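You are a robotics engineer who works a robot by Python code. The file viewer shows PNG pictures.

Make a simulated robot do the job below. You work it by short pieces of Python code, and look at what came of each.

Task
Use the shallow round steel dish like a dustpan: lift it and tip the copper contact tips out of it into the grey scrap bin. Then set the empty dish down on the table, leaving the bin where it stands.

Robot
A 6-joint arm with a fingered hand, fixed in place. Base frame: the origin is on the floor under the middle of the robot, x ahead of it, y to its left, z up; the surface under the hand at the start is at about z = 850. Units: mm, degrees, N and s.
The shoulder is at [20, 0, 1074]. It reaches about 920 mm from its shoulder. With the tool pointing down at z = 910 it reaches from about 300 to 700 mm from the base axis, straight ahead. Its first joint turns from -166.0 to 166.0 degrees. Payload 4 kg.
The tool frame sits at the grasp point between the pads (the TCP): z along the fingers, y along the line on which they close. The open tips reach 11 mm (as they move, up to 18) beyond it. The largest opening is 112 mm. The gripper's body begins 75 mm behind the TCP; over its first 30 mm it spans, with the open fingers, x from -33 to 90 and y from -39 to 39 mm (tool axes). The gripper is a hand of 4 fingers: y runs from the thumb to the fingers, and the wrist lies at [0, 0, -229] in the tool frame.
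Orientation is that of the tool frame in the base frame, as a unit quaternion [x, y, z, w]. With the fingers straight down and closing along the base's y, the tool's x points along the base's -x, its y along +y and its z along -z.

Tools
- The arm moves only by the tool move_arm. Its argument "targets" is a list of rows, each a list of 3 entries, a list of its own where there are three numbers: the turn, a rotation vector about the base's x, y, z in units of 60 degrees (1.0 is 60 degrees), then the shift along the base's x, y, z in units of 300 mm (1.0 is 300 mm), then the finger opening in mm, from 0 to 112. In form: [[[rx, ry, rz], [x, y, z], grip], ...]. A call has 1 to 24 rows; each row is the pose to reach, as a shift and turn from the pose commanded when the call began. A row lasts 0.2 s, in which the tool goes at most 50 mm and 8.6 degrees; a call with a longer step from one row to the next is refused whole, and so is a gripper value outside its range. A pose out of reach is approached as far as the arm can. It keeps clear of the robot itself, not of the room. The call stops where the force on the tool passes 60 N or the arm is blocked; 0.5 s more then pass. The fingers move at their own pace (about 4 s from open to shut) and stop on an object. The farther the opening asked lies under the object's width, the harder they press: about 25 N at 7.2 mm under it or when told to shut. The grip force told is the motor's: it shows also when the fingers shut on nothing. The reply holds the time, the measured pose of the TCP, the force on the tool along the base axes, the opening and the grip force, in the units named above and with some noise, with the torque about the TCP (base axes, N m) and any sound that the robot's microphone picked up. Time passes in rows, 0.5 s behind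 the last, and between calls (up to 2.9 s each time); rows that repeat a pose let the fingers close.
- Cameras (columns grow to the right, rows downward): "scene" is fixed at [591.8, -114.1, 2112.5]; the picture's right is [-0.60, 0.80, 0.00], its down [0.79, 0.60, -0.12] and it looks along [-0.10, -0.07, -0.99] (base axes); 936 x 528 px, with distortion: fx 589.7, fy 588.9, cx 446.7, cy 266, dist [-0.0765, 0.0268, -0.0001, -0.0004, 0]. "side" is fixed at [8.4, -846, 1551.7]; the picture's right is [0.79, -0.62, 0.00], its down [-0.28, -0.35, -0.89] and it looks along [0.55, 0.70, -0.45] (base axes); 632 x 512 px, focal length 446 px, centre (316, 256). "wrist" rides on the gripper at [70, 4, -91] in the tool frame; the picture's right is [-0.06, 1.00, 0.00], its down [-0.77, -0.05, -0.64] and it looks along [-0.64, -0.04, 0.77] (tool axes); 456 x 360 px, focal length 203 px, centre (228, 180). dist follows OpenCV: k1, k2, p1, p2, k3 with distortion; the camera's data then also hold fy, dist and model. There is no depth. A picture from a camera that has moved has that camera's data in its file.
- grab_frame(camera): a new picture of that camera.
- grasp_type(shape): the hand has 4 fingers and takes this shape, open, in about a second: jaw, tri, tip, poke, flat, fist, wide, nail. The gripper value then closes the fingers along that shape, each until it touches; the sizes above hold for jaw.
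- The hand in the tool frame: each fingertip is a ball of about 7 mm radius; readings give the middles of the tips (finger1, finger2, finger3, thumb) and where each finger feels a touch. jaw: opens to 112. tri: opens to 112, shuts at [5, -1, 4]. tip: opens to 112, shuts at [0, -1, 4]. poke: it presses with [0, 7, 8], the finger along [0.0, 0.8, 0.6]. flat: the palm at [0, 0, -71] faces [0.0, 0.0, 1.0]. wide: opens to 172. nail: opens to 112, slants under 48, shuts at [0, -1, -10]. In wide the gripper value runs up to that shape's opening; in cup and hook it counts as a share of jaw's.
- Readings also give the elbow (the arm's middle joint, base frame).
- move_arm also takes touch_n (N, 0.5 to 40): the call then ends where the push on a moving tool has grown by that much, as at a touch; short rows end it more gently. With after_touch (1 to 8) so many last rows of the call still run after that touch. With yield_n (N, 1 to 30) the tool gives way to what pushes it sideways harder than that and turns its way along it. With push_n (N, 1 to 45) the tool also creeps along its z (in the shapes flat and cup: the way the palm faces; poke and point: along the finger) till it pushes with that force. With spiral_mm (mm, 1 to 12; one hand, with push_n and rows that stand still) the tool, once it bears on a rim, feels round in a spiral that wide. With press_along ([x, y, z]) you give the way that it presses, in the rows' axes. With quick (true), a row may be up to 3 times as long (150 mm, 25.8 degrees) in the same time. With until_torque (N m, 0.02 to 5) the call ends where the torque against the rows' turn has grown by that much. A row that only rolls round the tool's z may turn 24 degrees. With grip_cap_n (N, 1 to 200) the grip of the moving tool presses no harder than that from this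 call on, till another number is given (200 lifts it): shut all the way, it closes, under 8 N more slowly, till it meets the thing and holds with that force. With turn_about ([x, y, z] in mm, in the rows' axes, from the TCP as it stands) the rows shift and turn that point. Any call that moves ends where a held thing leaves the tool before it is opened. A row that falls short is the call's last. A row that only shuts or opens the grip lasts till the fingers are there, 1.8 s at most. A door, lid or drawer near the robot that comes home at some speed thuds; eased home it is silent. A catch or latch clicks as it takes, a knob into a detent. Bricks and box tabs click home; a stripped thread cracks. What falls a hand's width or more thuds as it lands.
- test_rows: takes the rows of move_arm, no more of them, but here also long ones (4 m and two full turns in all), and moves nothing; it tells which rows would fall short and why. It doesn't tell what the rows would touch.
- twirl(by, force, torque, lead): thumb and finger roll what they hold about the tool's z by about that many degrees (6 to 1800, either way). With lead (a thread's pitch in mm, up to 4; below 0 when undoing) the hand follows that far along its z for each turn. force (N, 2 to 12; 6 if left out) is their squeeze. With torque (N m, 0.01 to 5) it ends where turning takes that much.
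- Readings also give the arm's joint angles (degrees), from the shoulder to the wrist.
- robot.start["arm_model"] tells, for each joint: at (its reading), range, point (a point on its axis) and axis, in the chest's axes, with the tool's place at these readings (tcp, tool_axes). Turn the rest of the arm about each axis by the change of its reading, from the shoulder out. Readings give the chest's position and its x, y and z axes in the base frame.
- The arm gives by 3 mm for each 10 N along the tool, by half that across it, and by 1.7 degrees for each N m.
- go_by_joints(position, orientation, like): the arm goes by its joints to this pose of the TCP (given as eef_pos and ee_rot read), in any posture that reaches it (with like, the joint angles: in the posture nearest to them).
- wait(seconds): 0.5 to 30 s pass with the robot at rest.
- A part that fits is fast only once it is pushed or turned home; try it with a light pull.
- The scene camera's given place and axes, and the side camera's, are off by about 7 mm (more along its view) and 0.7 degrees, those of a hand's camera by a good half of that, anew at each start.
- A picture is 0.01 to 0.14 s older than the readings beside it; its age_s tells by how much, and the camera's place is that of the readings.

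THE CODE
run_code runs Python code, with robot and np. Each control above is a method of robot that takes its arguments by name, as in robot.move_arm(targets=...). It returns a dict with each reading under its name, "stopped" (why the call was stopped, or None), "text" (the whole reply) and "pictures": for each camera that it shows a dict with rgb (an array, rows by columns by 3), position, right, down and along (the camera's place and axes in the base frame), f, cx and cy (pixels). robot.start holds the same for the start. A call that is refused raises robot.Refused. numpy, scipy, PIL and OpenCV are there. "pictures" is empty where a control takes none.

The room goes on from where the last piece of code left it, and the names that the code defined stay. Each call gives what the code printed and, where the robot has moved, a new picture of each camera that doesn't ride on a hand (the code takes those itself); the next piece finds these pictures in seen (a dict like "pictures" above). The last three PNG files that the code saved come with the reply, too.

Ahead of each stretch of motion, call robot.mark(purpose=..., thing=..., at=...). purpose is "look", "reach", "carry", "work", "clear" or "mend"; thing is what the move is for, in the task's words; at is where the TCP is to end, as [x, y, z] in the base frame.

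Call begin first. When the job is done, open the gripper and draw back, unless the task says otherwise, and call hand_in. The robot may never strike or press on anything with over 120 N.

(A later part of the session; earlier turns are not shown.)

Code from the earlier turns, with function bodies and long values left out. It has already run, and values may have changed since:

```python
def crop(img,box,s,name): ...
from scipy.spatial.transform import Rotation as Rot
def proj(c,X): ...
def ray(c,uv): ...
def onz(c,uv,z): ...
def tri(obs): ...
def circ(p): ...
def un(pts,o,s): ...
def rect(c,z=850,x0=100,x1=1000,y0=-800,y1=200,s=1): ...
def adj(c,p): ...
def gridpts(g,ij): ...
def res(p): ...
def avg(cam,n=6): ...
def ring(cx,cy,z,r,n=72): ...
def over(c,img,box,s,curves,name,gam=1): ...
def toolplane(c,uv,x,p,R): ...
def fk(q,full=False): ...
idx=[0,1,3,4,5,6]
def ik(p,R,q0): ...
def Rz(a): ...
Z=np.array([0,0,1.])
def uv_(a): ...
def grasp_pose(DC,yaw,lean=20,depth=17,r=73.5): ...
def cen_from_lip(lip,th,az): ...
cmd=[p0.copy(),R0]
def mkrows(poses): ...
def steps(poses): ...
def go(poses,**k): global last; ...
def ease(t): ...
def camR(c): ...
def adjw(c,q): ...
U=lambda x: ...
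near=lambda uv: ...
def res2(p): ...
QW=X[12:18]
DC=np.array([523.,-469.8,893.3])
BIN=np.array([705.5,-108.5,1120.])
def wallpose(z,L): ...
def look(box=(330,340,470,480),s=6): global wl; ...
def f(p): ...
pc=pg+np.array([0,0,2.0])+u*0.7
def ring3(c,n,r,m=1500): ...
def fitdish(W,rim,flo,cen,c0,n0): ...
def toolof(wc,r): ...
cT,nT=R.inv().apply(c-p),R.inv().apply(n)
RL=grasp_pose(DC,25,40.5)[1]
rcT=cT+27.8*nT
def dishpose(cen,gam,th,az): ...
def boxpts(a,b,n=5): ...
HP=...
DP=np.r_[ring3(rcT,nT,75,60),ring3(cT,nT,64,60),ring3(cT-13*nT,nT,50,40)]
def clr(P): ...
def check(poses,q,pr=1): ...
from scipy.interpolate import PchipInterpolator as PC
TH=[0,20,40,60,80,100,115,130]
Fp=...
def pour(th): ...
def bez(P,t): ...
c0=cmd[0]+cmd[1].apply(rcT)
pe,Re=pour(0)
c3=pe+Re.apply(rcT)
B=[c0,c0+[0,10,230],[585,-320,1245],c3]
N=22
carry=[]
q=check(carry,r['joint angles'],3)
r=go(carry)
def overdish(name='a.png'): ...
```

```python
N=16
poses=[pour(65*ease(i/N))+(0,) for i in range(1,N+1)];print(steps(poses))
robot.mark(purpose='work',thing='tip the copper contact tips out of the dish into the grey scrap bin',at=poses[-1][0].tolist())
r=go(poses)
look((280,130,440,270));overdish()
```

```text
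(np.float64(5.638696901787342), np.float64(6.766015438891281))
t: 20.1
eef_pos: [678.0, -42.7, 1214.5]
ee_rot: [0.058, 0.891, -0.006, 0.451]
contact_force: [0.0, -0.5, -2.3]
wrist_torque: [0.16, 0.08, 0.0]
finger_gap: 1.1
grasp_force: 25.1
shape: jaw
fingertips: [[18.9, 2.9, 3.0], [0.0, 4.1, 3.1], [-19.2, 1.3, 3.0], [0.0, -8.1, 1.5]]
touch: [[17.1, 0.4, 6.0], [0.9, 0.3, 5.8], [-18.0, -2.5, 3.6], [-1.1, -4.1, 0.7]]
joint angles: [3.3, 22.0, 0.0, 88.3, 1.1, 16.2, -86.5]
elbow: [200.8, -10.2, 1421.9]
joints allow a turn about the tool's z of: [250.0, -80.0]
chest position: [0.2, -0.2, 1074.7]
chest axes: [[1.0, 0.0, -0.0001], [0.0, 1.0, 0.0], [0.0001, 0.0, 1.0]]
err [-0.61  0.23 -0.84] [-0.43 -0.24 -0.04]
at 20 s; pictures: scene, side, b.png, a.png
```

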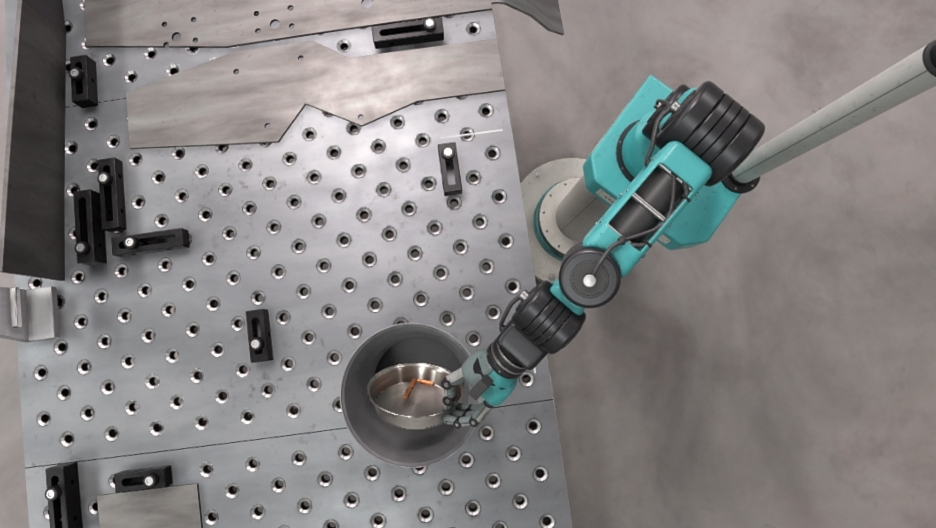

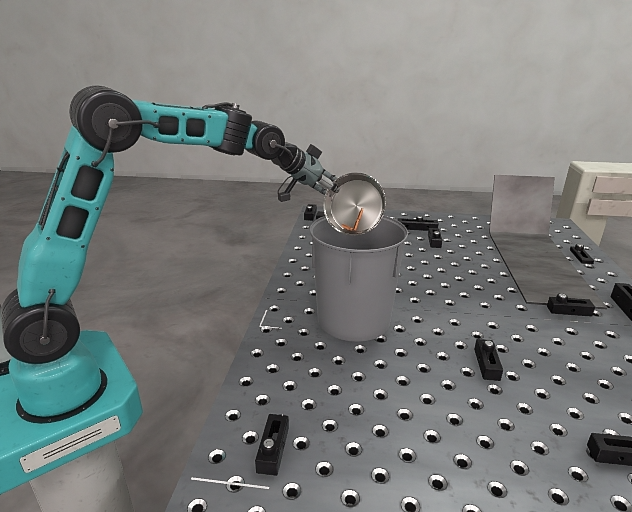

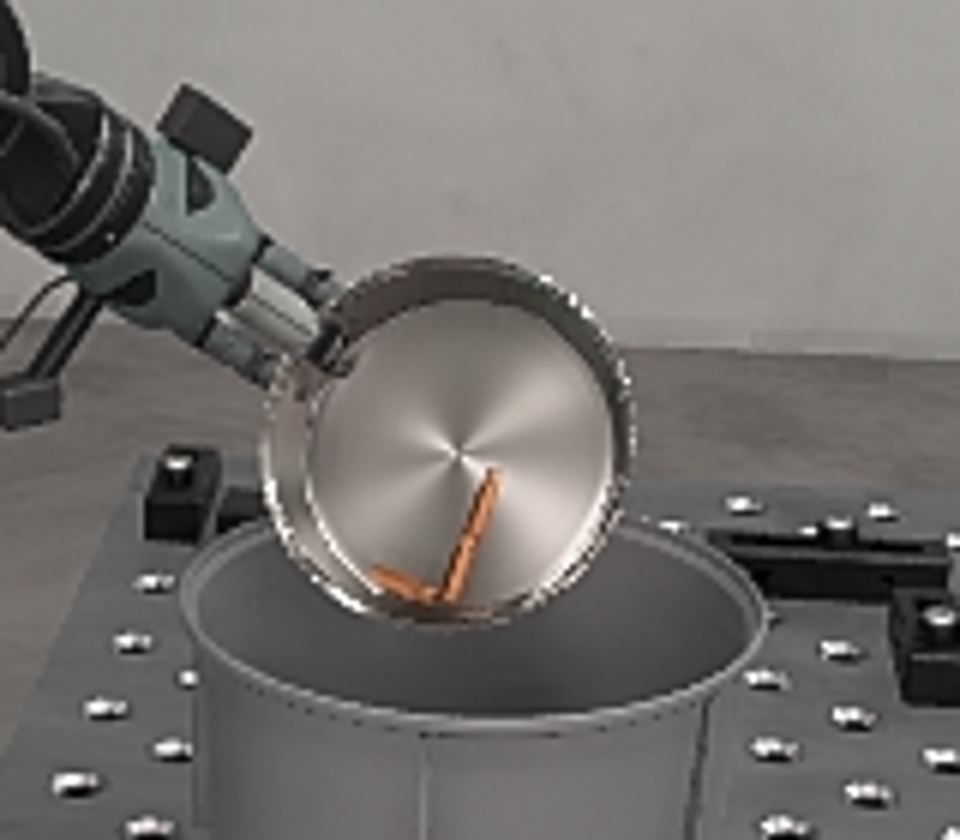

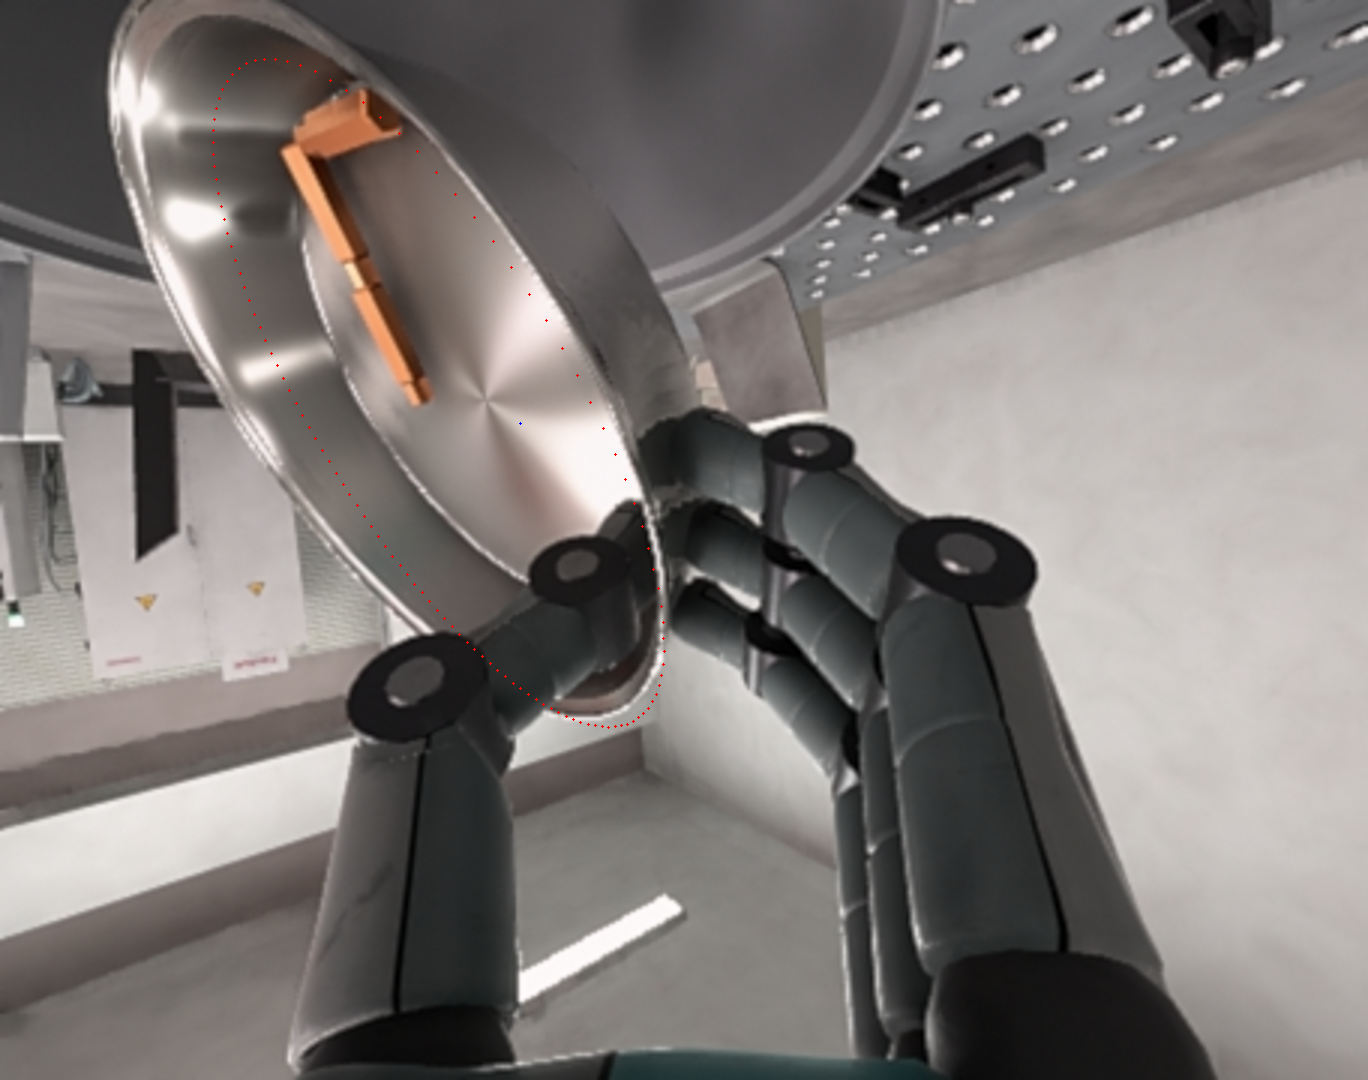

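```python
w6=wl;p,R=toolof(w6,r)
c,n,e=fitdish(adjw(w6,QW),U([(130,2),(108,80),(125,200),(180,325),(270,470),(380,600),(530,706),(600,719),(650,690),(668,600),(640,460),(580,320),(490,190),(390,78),(290,8)]),U([(303,240),(320,320),(365,415),(430,505),(500,568)]),U((486,402)),p+R.apply(cT),R.apply(nT))
print(c,n,e,R.inv().apply(c-p),R.inv().apply(n),np.degrees(np.arccos(n[2])),cT,nT)
cT6,nT6=R.inv().apply(c-p),R.inv().apply(n)
PV=np.array([0,-2,3.])
def sag(R):
    a=0;b=0
    for _ in range(30):
        M=Rot.from_rotvec([np.radians(a),0,0])*Rot.from_rotvec(np.radians(b)*nT)
        tau=np.cross(M.apply(cT-PV),R.inv().apply([0,0,-3]))/1000
        a=0.5*a+0.5*(-(0.195+tau[0])*-KA); b=0.5*b+0.5*(tau@M.apply(nT))*KB
    return M,tau,a,b
tau6=np.cross(cT6-PV,R.inv().apply([0,0,-3]))/1000;print(tau6,tau6@nT6,np.cross(cT-PV,RL.inv().apply([0,0,-3]))/1000)
print(np.degrees(np.arctan2(-nT6[1],-nT6[2])),np.degrees(np.arctan2(-nT[1],-nT[2])))
```

```text
[ 704.99  -94.76 1177.89] [-0.73 -0.5   0.47] 0.8700075966591173 [  8.14 -48.87  46.54] [-0.   -0.56 -0.83] 61.97578226201155 [ -1.14 -43.53  53.24] [ 0.   -0.65 -0.76]
[-0.08  0.09  0.11] -0.1433685321512263 [-0.19  0.   -0.  ]
33.95876483867815 40.541869183621664
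at 20 s; pictures: none, as the robot has not moved
```

```python
def sag(R):
    a=0;b=0
    for _ in range(30):
        M=Rot.from_rotvec([np.radians(a),0,0])*Rot.from_rotvec(np.radians(b)*nT)
        tau=np.cross(M.apply(cT-PV),R.inv().apply([0,0,-3]))/1000
        a=0.5*a+0.5*(0.19+tau[0])*60; b=0.5*b+0.5*(tau@M.apply(nT))*56
    return M
def pour2(th):
    p,R=pour(th);k=ease(np.clip((th-65)/55,0,1));return p+k*np.array([30,6,0]),R
for th in (65,80,90,100,110,122,130):
    p,R=pour2(th);M=sag(R);n=R.apply(M.apply(nT));rc=p+R.apply(PV+M.apply(rcT-PV));rg=ring3(rc,n,75,200);lip=rg[np.argmin(rg[:,2])]
    print(th,round(np.degrees(np.arccos(n[2]))),lip-BIN,clr(p+R.apply(HP)).round(),clr(p+R.apply(PV+M.apply(DP-PV))).round(),PV+M.apply(cT-PV))
N=16
poses=[pour2(65+57*ease(i/N))+(0,) for i in range(1,N+1)];print(steps(poses))
check(poses,r['joint angles'],3)
```

```text
65 62 [-47.25 -19.26   4.78] 68.0 40.0 [  7.91 -48.74  47.75]
80 75 [-37.21 -10.82  -6.94] 62.0 40.0 [  7.88 -50.78  45.52]
90 83 [-27.57  -5.12 -14.87] 54.0 40.0 [  7.52 -52.14  43.98]
100 92 [-16.87  -0.01 -20.8 ] 48.0 41.0 [  6.91 -53.45  42.44]
110 100 [ -5.26   1.33 -24.34] 43.0 40.0 [  6.08 -54.68  40.91]
122 109 [  3.2    3.29 -29.46] 37.0 38.0 [  5.02 -56.03  39.13]
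130 116 [  7.55   2.67 -32.1 ] 28.0 36.0 [  4.3  -56.84  37.99]
(np.float64(3.580200746479174), np.float64(5.928142936881902))
0 [ 679.  -43. 1216.] [  4.  22.  88.   0.  16. -86.] e 0.0 tilt 66 clr hand 69 dish 50
3 [ 680.  -47. 1220.] [  5.  21.  91.  -3.  10. -77.] e 0.0 tilt 74 clr hand 65 dish 49
6 [ 684.  -56. 1224.] [  8.  21.  96.  -7.  -3. -65.] e 0.0 tilt 88 clr hand 56 dish 50
9 [ 684.  -65. 1225.] [  9.  22. 103.  -9. -21. -53.] e 0.0 tilt 104 clr hand 46 dish 46
12 [ 678.  -72. 1222.] [ 10.  23. 109. -10. -38. -45.] e 0.0 tilt 117 clr hand 40 dish 43
15 [ 673.  -74. 1220.] [ 10.  24. 112. -10. -46. -42.] e 0.0 tilt 122 clr hand 37 dish 43
at 20 s; pictures: none, as the robot has not moved
```

```python
robot.mark(purpose='work',thing='tip the copper contact tips out of the dish into the grey scrap bin',at=poses[-1][0].tolist())
r=go(poses)
look((280,130,440,270))
b=avg('scene',3);crop(b['rgb'],(330,310,500,480),5,'c.png')
```

```text
t: 23.5
eef_pos: [670.8, -73.2, 1219.4]
ee_rot: [0.347, 0.62, 0.306, 0.633]
contact_force: [-0.1, 0.3, -2.2]
wrist_torque: [0.09, 0.05, -0.01]
finger_gap: 1.4
grasp_force: 24.6
shape: jaw
fingertips: [[18.9, 2.9, 3.0], [-0.2, 4.7, 4.5], [-19.4, 3.7, 3.2], [0.3, -7.0, 0.6]]
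touch: [[17.7, -1.4, 2.7], [1.4, 1.7, 3.6], [-19.5, -2.2, 2.1], [-0.6, -2.3, 3.5]]
joint angles: [9.8, 24.1, 0.0, 112.2, -9.2, -45.4, -41.6]
elbow: [209.4, -35.9, 1414.9]
joints allow a turn about the tool's z of: [210.0, -130.0]
chest position: [0.1, -0.2, 1074.7]
chest axes: [[1.0, 0.0, 0.0], [0.0, 1.0, 0.0], [0.0, 0.0, 1.0]]
heard: thud, thud, thud
err [-1.99  1.04 -0.11] [-0.09  0.38 -0.15]
at 24 s; pictures: scene, side, a.png, b.png, c.png
```

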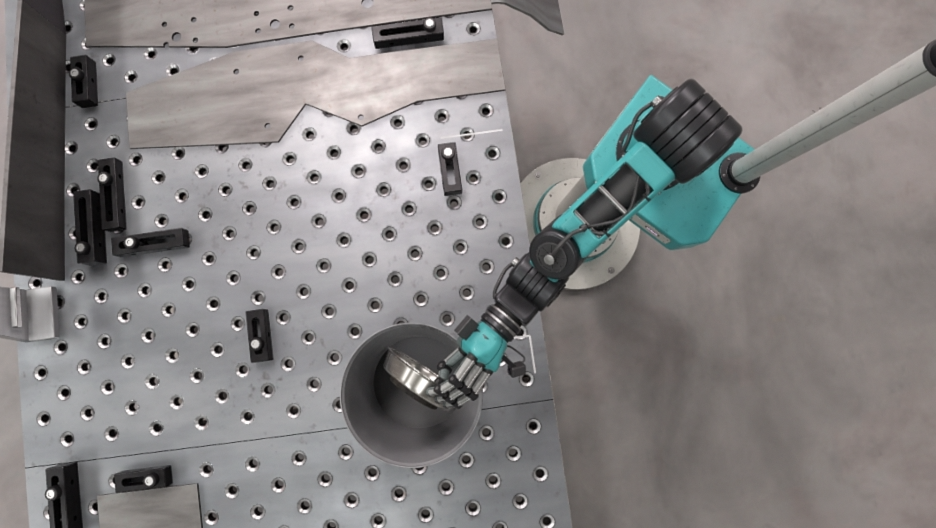

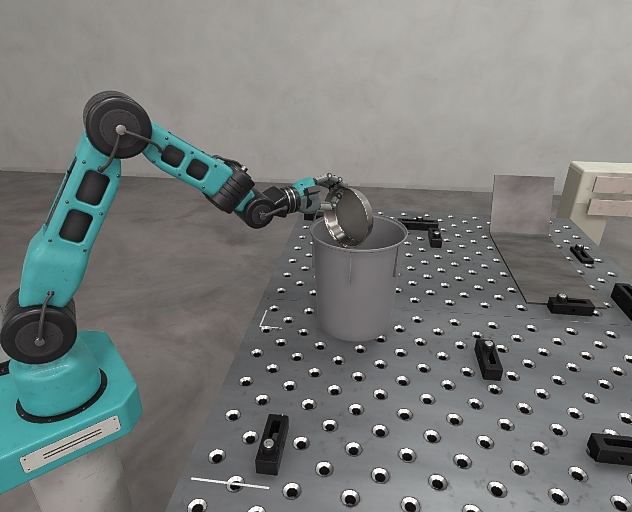

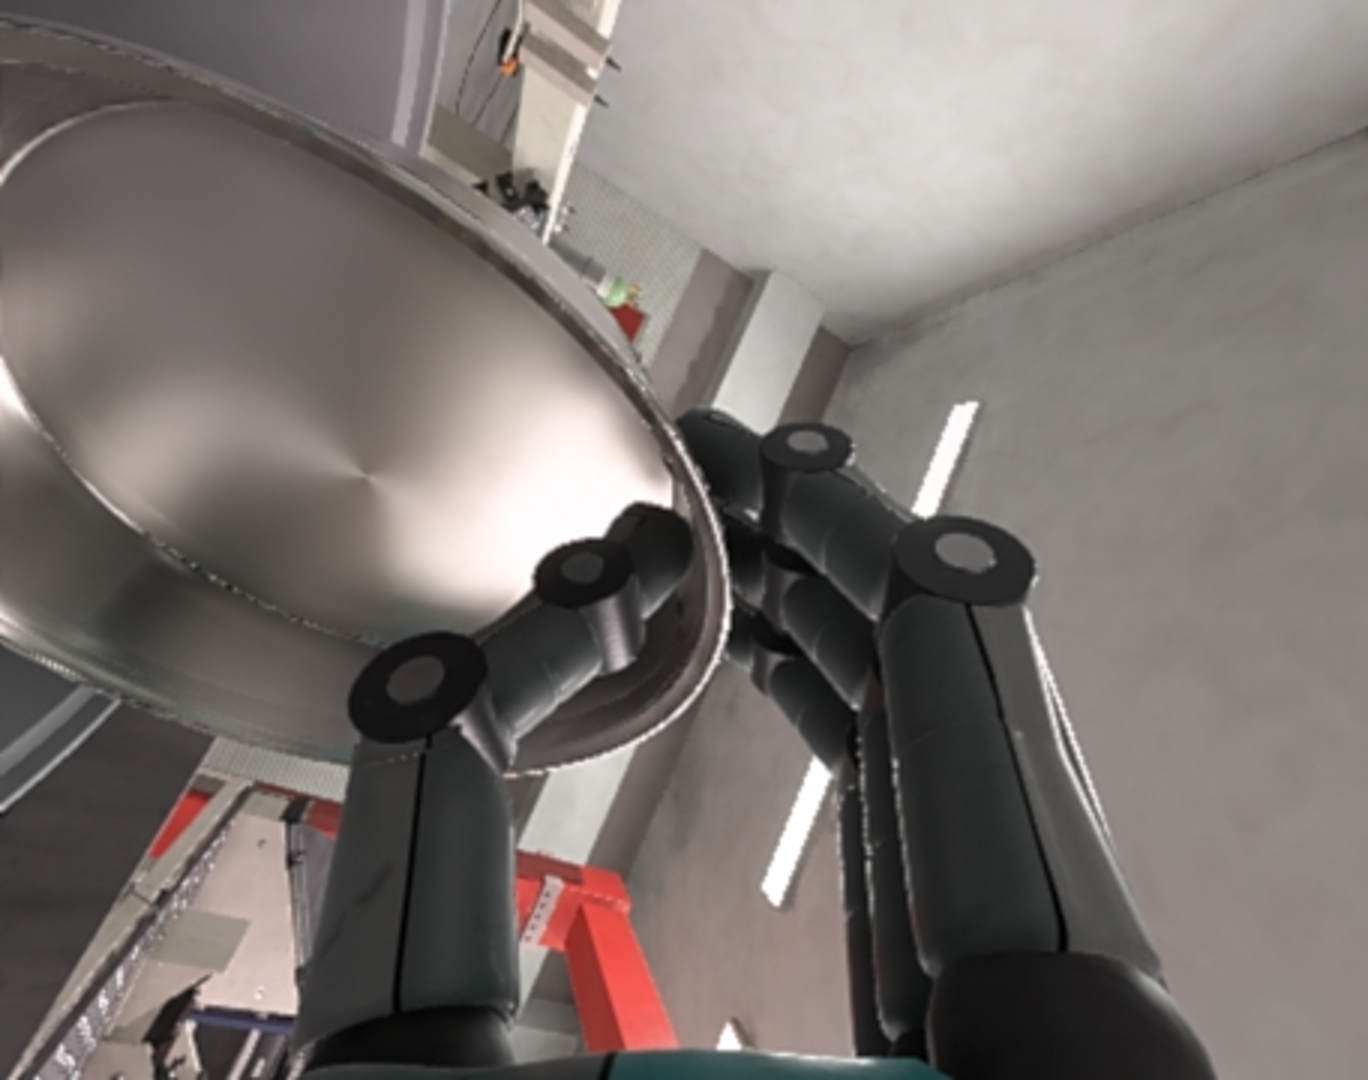

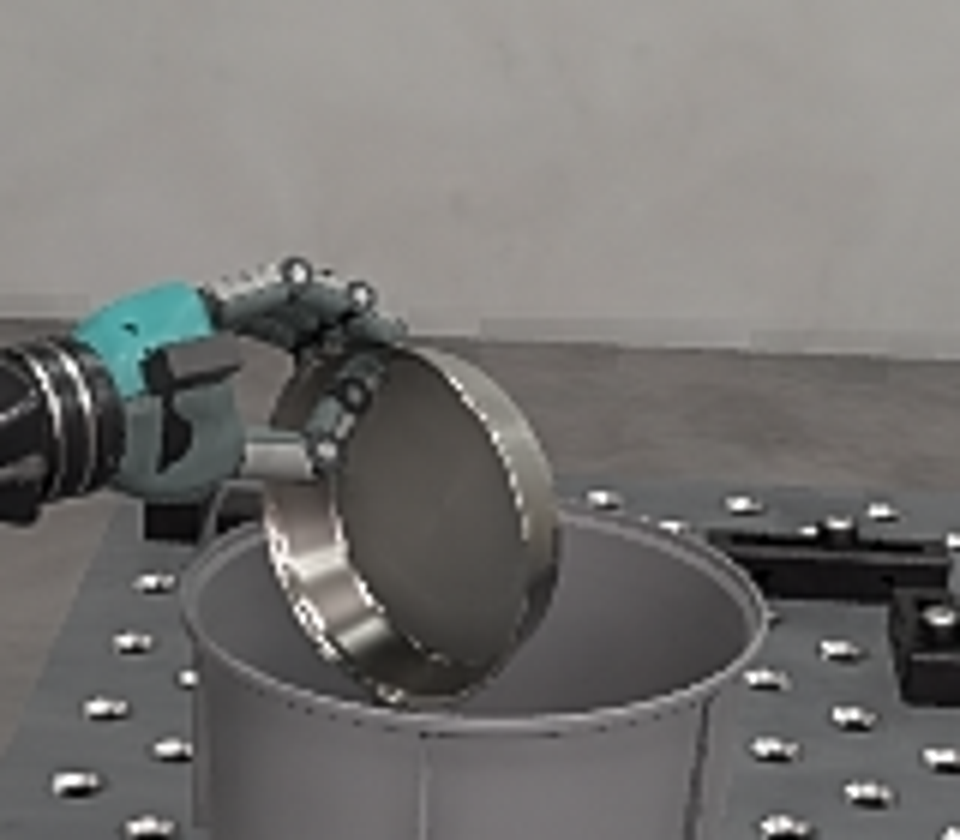

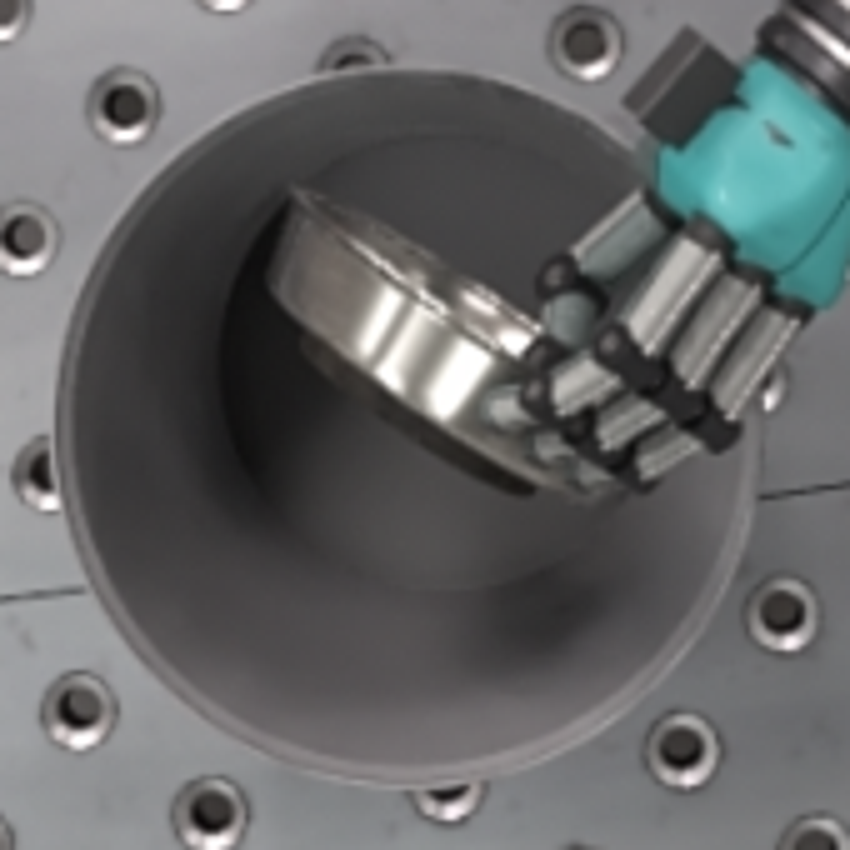

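```python
w7=wl;p,R=toolof(w7,r);M=sag(R)
c,n,e=fitdish(adjw(w7,QW),U([(5,15),(130,47),(280,108),(420,183),(560,295),(670,415),(718,510),(733,600),(700,700),(620,755),(520,777),(300,752),(150,712),(10,643)]),U([(150,100),(60,125),(5,175),(10,385),(80,480),(170,555),(280,612),(370,642)]),U((366,479)),p+R.apply(PV+M.apply(cT-PV)),R.apply(M.apply(nT)))
cT7,nT7=R.inv().apply(c-p),R.inv().apply(n)
print(c,n,e,cT7,nT7,np.degrees(np.arccos(n[2])))
for a_,b_ in ((cT,nT),(cT6,nT6),(cT7,nT7)): print('pinch height over floor',(PV-a_)@b_)
from scipy.spatial.transform import Slerp
RE=grasp_pose(DC,25,41)[1]
pE=pc+np.array([0,0,35.])
S=Slerp([0,1],Rot.concatenate([cmd[1],RE]));print(np.degrees((RE*cmd[1].inv()).magnitude()))
def trap(t,a=0.25):
    t=np.clip(t,0,1);v=1/(1-a)
    return v*t*t/(2*a) if t<a else (1-v*(1-t)**2/(2*a) if t>1-a else v*(t-a/2))
B=[cmd[0],cmd[0]+[-10,10,150],[480,-420,1330],pE]
N=24;back=[(bez(B,ease(i/N)),S(trap(i/N)),0) for i in range(1,N+1)]
check(back,r['joint angles']);print(steps(back))
print([round(clr(p+R.apply(PV+sag(R).apply(DP-PV)))) for p,R,g in back])
print([round((p+R.apply(PV+sag(R).apply(DP-PV)))[:,2].min()) for p,R,g in back])
```

```text
[ 683.84 -105.67 1161.82] [-1.   -0.07  0.  ] 0.7966369537892569 [  6.64 -64.73  15.43] [-0.1  -0.08 -0.99] 89.96604219001422
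pinch height over floor 11.183068609221337
pinch height over floor 9.940076493005137
pinch height over floor 7.982330730768131
128.05100722655945
0 [ 673.  -74. 1222.] [ 10.  24. 112. -10. -45. -42.] e 0.0 tilt 122 clr hand 39 dish 45
1 [ 672.  -74. 1228.] [ 10.  23. 111. -10. -42. -44.] e 0.0 tilt 120 clr hand 43 dish 48
2 [ 671.  -75. 1238.] [ 11.  22. 110. -11. -37. -46.] e 0.0 tilt 117 clr hand 51 dish 53
3 [ 668.  -78. 1250.] [ 12.  20. 108. -12. -31. -49.] e 0.0 tilt 114 clr hand 62 dish 59
4 [ 663.  -84. 1263.] [ 13.  18. 105. -13. -23. -53.] e 0.0 tilt 109 clr hand 75 dish 64
5 [ 657.  -94. 1275.] [ 15.  16. 102. -15. -13. -58.] e 0.0 tilt 103 clr hand 90 dish 67
6 [ 648. -108. 1286.] [ 18.  15.  98. -16.  -4. -63.] e 0.0 tilt 96 clr hand 107 dish 65
7 [ 637. -127. 1295.] [ 20.  14.  94. -18.   6. -68.] e 0.0 tilt 89 clr hand 125 dish 62
8 [ 623. -151. 1299.] [ 24.  14.  91. -20.  14. -73.] e 0.0 tilt 83 clr hand 145 dish 69
9 [ 608. -179. 1298.] [ 27.  14.  87. -22.  21. -79.] e 0.0 tilt 76 clr hand 146 dish 81
10 [ 591. -210. 1292.] [ 30.  15.  85. -23.  27. -85.] e 0.0 tilt 69 clr hand 147 dish 96
11 [ 574. -242. 1279.] [ 34.  16.  84. -23.  32. -92.] e 0.0 tilt 62 clr hand 141 dish 116
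12 [ 558. -274. 1259.] [  36.   17.   84.  -21.   34. -100.] e 0.0 tilt 55 clr hand 141 dish 138
13 [ 542. -304. 1233.] [  38.   18.   85.  -18.   35. -110.] e 0.0 tilt 48 clr hand 149 dish 153
14 [ 528. -332. 1201.] [  39.   20.   87.  -13.   34. -119.] e 0.0 tilt 42 clr hand 150 dish 163
15 [ 516. -356. 1164.] [  39.   22.   90.   -7.   31. -129.] e 0.0 tilt 35 clr hand 155 dish 175
16 [ 507. -375. 1124.] [  38.   24.   93.   -1.   26. -137.] e 0.0 tilt 28 clr hand 159 dish 187
17 [ 500. -389. 1081.] [  37.   27.   96.    4.   20. -143.] e 0.0 tilt 21 clr hand 155 dish 200
18 [ 496. -398. 1039.] [  35.   31.   99.   10.   13. -147.] e 0.0 tilt 14 clr hand 158 dish 207
19 [ 494. -404.  999.] [  34.   35.  101.   14.    8. -150.] e 0.0 tilt 9 clr hand 156 dish 209
20 [ 493. -407.  964.] [  32.   39.  102.   17.    3. -151.] e 0.0 tilt 5 clr hand 153 dish 210
21 [ 493. -407.  937.] [  31.   43.  103.   20.   -1. -151.] e 0.0 tilt 2 clr hand 150 dish 209
22 [ 493. -407.  919.] [  30.   45.  103.   22.   -3. -151.] e 0.0 tilt 1 clr hand 148 dish 207
23 [ 494. -407.  912.] [  30.   46.  103.   22.   -4. -151.] e 0.0 tilt 0 clr hand 147 dish 207
(np.float64(45.80848133041846), np.float64(7.1139448459199865))
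[39, 42, 47, 53, 55, 54, 53, 56, 70, 81, 98, 119, 140, 154, 166, 178, 191, 203, 209, 211, 210, 209, 208, 207]
[1093, 1099, 1109, 1121, 1135, 1150, 1165, 1177, 1187, 1193, 1193, 1185, 1172, 1153, 1129, 1098, 1065, 1030, 996, 962, 933, 909, 893, 887]
at 24 s; pictures: none, as the robot has not moved
```

```python
pE=pc+np.array([0,0,38.])
B=[cmd[0],cmd[0]+[-10,10,135],[480,-420,1290],pE]
N=24;back=[(bez(B,ease(i/N)),S(trap(i/N,0.2)),0) for i in range(1,N+1)]
DP7=np.r_[ring3(cT7+27.8*nT7,nT7,75,60),ring3(cT7,nT7,64,60)]
print(steps(back),min(clr(p+R.apply(DP7)) for p,R,g in back),min(clr(p+R.apply(DP)) for p,R,g in back))
assert min(clr(p+R.apply(DP7)) for p,R,g in back)>25
robot.mark(purpose='carry',thing='empty dish',at=pc.tolist())
r=go(back)
look((330,320,470,480));overdish()
b=avg('scene',3);crop(b['rgb'],(330,310,500,480),5,'c.png')
```

```text
(np.float64(44.03595851771875), np.float64(6.669323293049987)) 26.532884782103054 44.43044284181804
t: 28.7
eef_pos: [491.1, -408.8, 915.0]
ee_rot: [-0.204, 0.913, -0.346, 0.076]
contact_force: [-0.9, 0.7, -2.8]
wrist_torque: [0.18, 0.04, -0.01]
finger_gap: 0.3
grasp_force: 25.4
shape: jaw
fingertips: [[19.2, 2.3, 1.8], [-0.2, 3.8, 3.3], [-19.4, 3.7, 3.2], [0.3, -8.6, 2.8]]
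touch: [[15.8, 0.1, 9.3], [2.4, 0.8, 7.0], [-18.3, -0.5, 7.2], [-0.1, -5.6, 0.8]]
joint angles: [30.3, 45.5, 0.0, 103.1, 22.1, -4.2, -151.1]
elbow: [281.9, -154.0, 1320.6]
joints allow a turn about the tool's z of: [320.0, -20.0]
chest position: [0.2, -0.2, 1074.7]
chest axes: [[1.0, 0.0, -0.0001], [0.0, 1.0, 0.0], [0.0001, 0.0, 1.0]]
err [-2.58 -1.88 -0.33] [-0.49 -0.08  0.14]
at 29 s; pictures: scene, side, b.png, a.png, c.png
```

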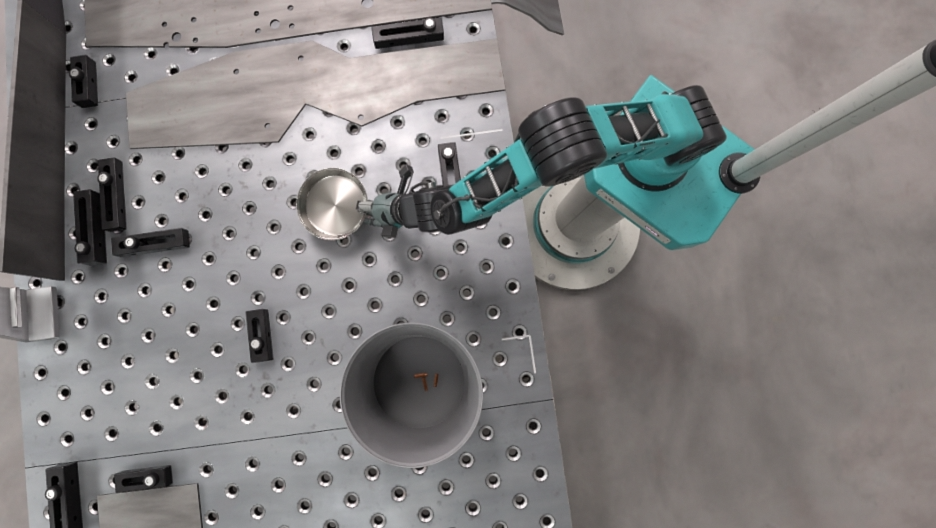

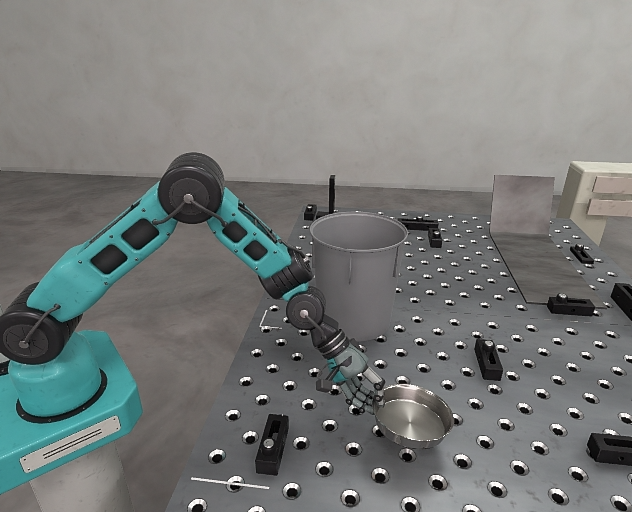

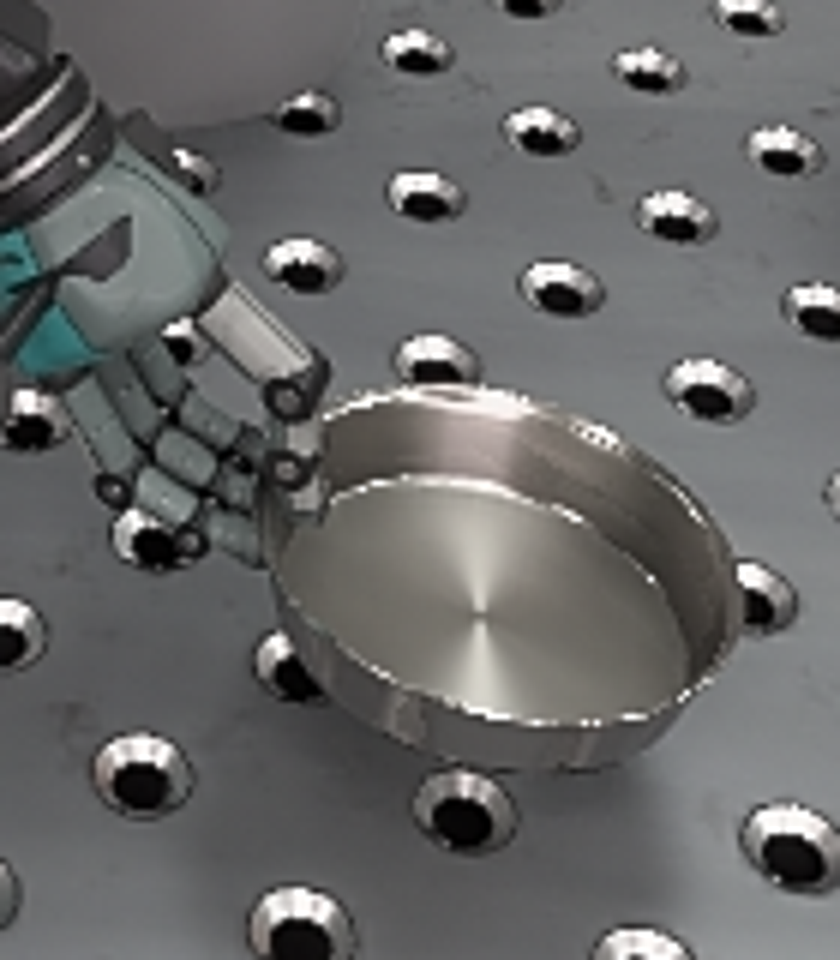

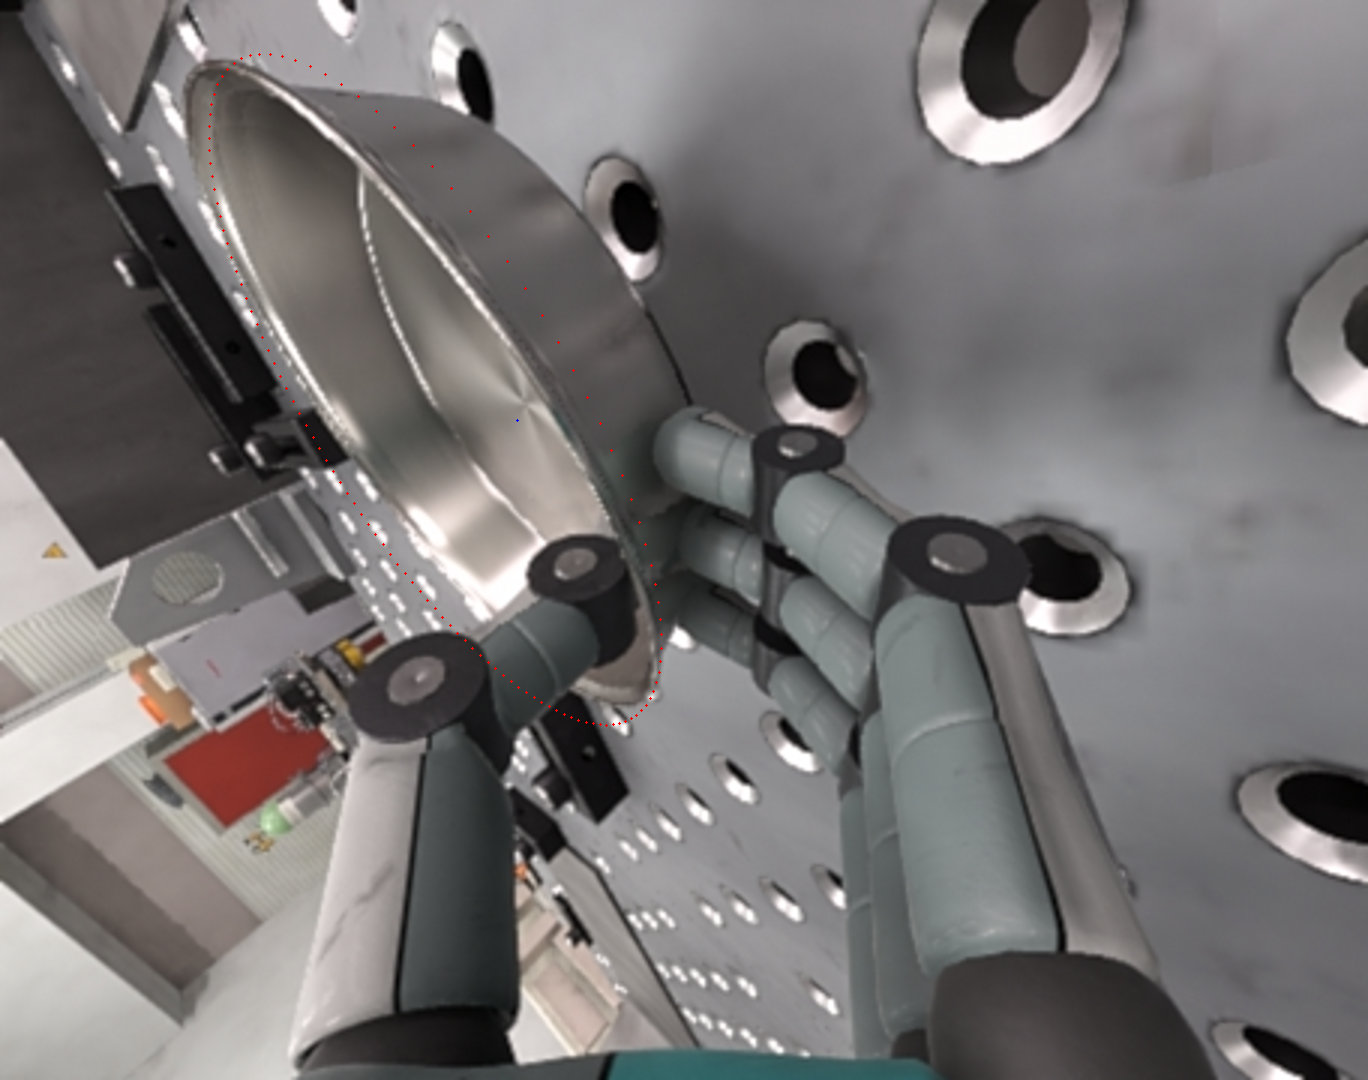

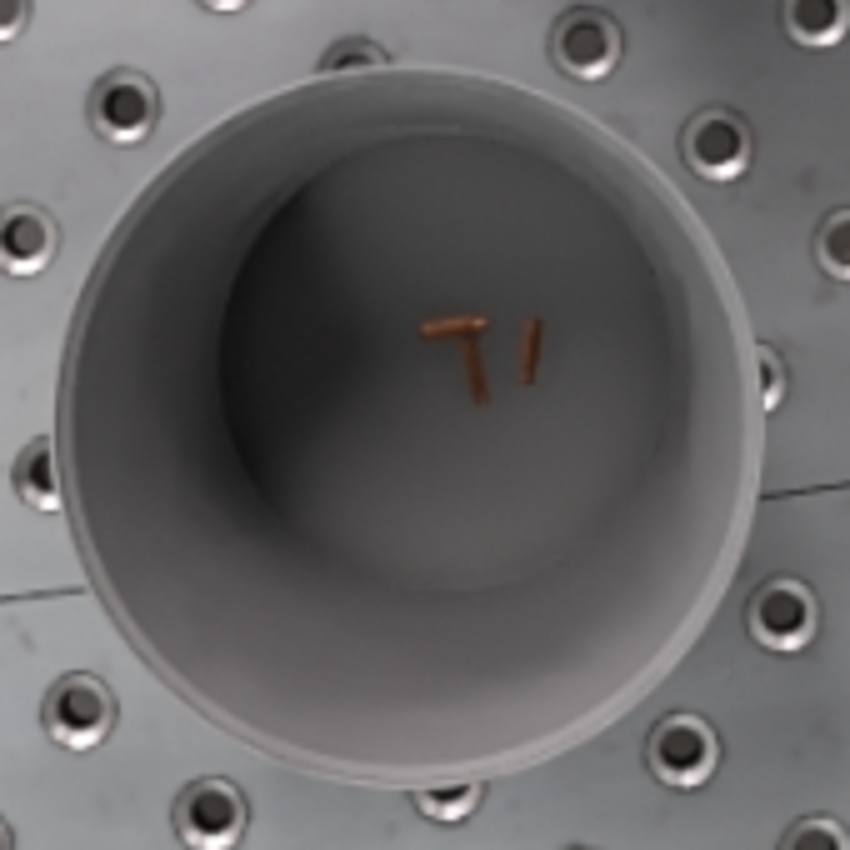

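```python
w8=wl;p,R=toolof(w8,r)
c,n,e=fitdish(adjw(w8,QW),U([(220,59),(190,73),(184,120),(205,210),(260,335),(340,455),(420,550),(490,620),(630,704),(655,682),(656,620),(620,500),(555,375),(470,255),(370,150),(290,88)]),U([(360,180),(367,250),(392,325),(432,402),(490,488),(540,538)]),U((522,400)),p+R.apply(cT),R.apply(nT))
cT8,nT8=R.inv().apply(c-p),R.inv().apply(n)
print(c,n,e,cT8,nT8,np.degrees(np.arccos(n[2])),(PV-cT8)@nT8)
ax=np.cross(n,Z);Rf=Rot.from_rotvec(ax/np.linalg.norm(ax)*np.arccos(n[2]))*cmd[1]
pf=np.array([523,-469.5,865.])-Rf.apply(cT8)
print(pf,pf+Rf.apply(np.array(r['fingertips'])),pf+Rf.apply([[19,15,4],[-19,15,4],[0,-16,3],[19,28,-12],[-19,28,-12]]),ik(pf,Rf,r['joint angles']))
```

```text
[ 518.5  -472.03  901.65] [0.1  0.04 0.99] 1.4183057923941684 [  2.18 -42.55  55.69] [-0.1  -0.66 -0.74] 6.022512843007627 12.613576304307562
[ 494.6  -406.96  879.11] [[ 477.34 -414.41  874.25]
 [ 494.97 -406.03  874.18]
 [ 512.26 -397.97  876.33]
 [ 497.51 -414.78  882.61]] [[ 475.04 -406.52  864.31]
 [ 509.29 -390.55  868.3 ]
 [ 499.75 -420.04  887.33]
 [ 466.12 -388.27  867.79]
 [ 500.37 -372.29  871.78]] (array([  32.48,   48.94,    0.  ,  104.89,   17.05,  -11.87, -147.48]), np.float64(4.0534948865852213e-13))
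at 29 s; pictures: none, as the robot has not moved
```

```python
S=Slerp([0,1],Rot.concatenate([cmd[1],Rf]));pa=cmd[0].copy()
hs=[34,30,24.5,19,14,9.5,6,3.5,1.8,0.5,-0.7,-1.8,-2.9,-4]
poses=[]
for i,h in enumerate(hs):
    k=ease(min(1,(i+1)/6));p=pa+(pf-pa)*k;p[2]=pf[2]+h;poses.append((p,S(k),0))
robot.mark(purpose='carry',thing='empty dish',at=pf.tolist())
r=go(poses,touch_n=2.5);print(r['stopped'])
look()
p,R=toolof(wl,r);print(p)
over(adjw(wl,QW),wl['rgb'],(0,0,456,360),3,[(ring3(p+R.apply(cT8+27.8*nT8),R.apply(nT8),74.8,120),(255,0,0)),(ring(523,-469.5,893,74.8,120),(0,255,0))],'a.png')
```

```text
t: 32.1
eef_pos: [493.7, -406.5, 877.2]
ee_rot: [-0.185, 0.916, -0.333, 0.125]
contact_force: [0.3, 0.3, -3.0]
wrist_torque: [0.13, 0.04, -0.01]
finger_gap: 0.4
grasp_force: 24.9
shape: jaw
fingertips: [[19.2, 2.3, 1.8], [-0.2, 3.8, 3.3], [-19.4, 3.7, 3.2], [0.3, -8.6, 2.8]]
touch: [[16.1, 0.5, 9.8], [1.0, 0.0, 6.4], [-18.1, -1.1, 6.5], [0.6, -3.7, 1.2]]
joint angles: [32.5, 49.2, 0.0, 105.0, 17.1, -12.3, -147.5]
elbow: [288.6, -172.5, 1297.9]
joints allow a turn about the tool's z of: [320.0, -20.0]
chest position: [0.1, -0.2, 1074.7]
chest axes: [[1.0, 0.0, 0.0], [0.0, 1.0, 0.0], [0.0, 0.0, 1.0]]
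stopped in row 14: the force on the tool changed by as much as was asked; the commanded pose now lies on the row's line, as far along as the tool got
err [-0.9   0.46  2.09] [-0.14 -0.12  0.1 ]
stopped in row 14: the force on the tool changed by as much as was asked; the commanded pose now lies on the row's line, as far along as the tool got
[ 493.8  -406.38  876.24]
at 32 s; pictures: scene, side, b.png, a.png
```

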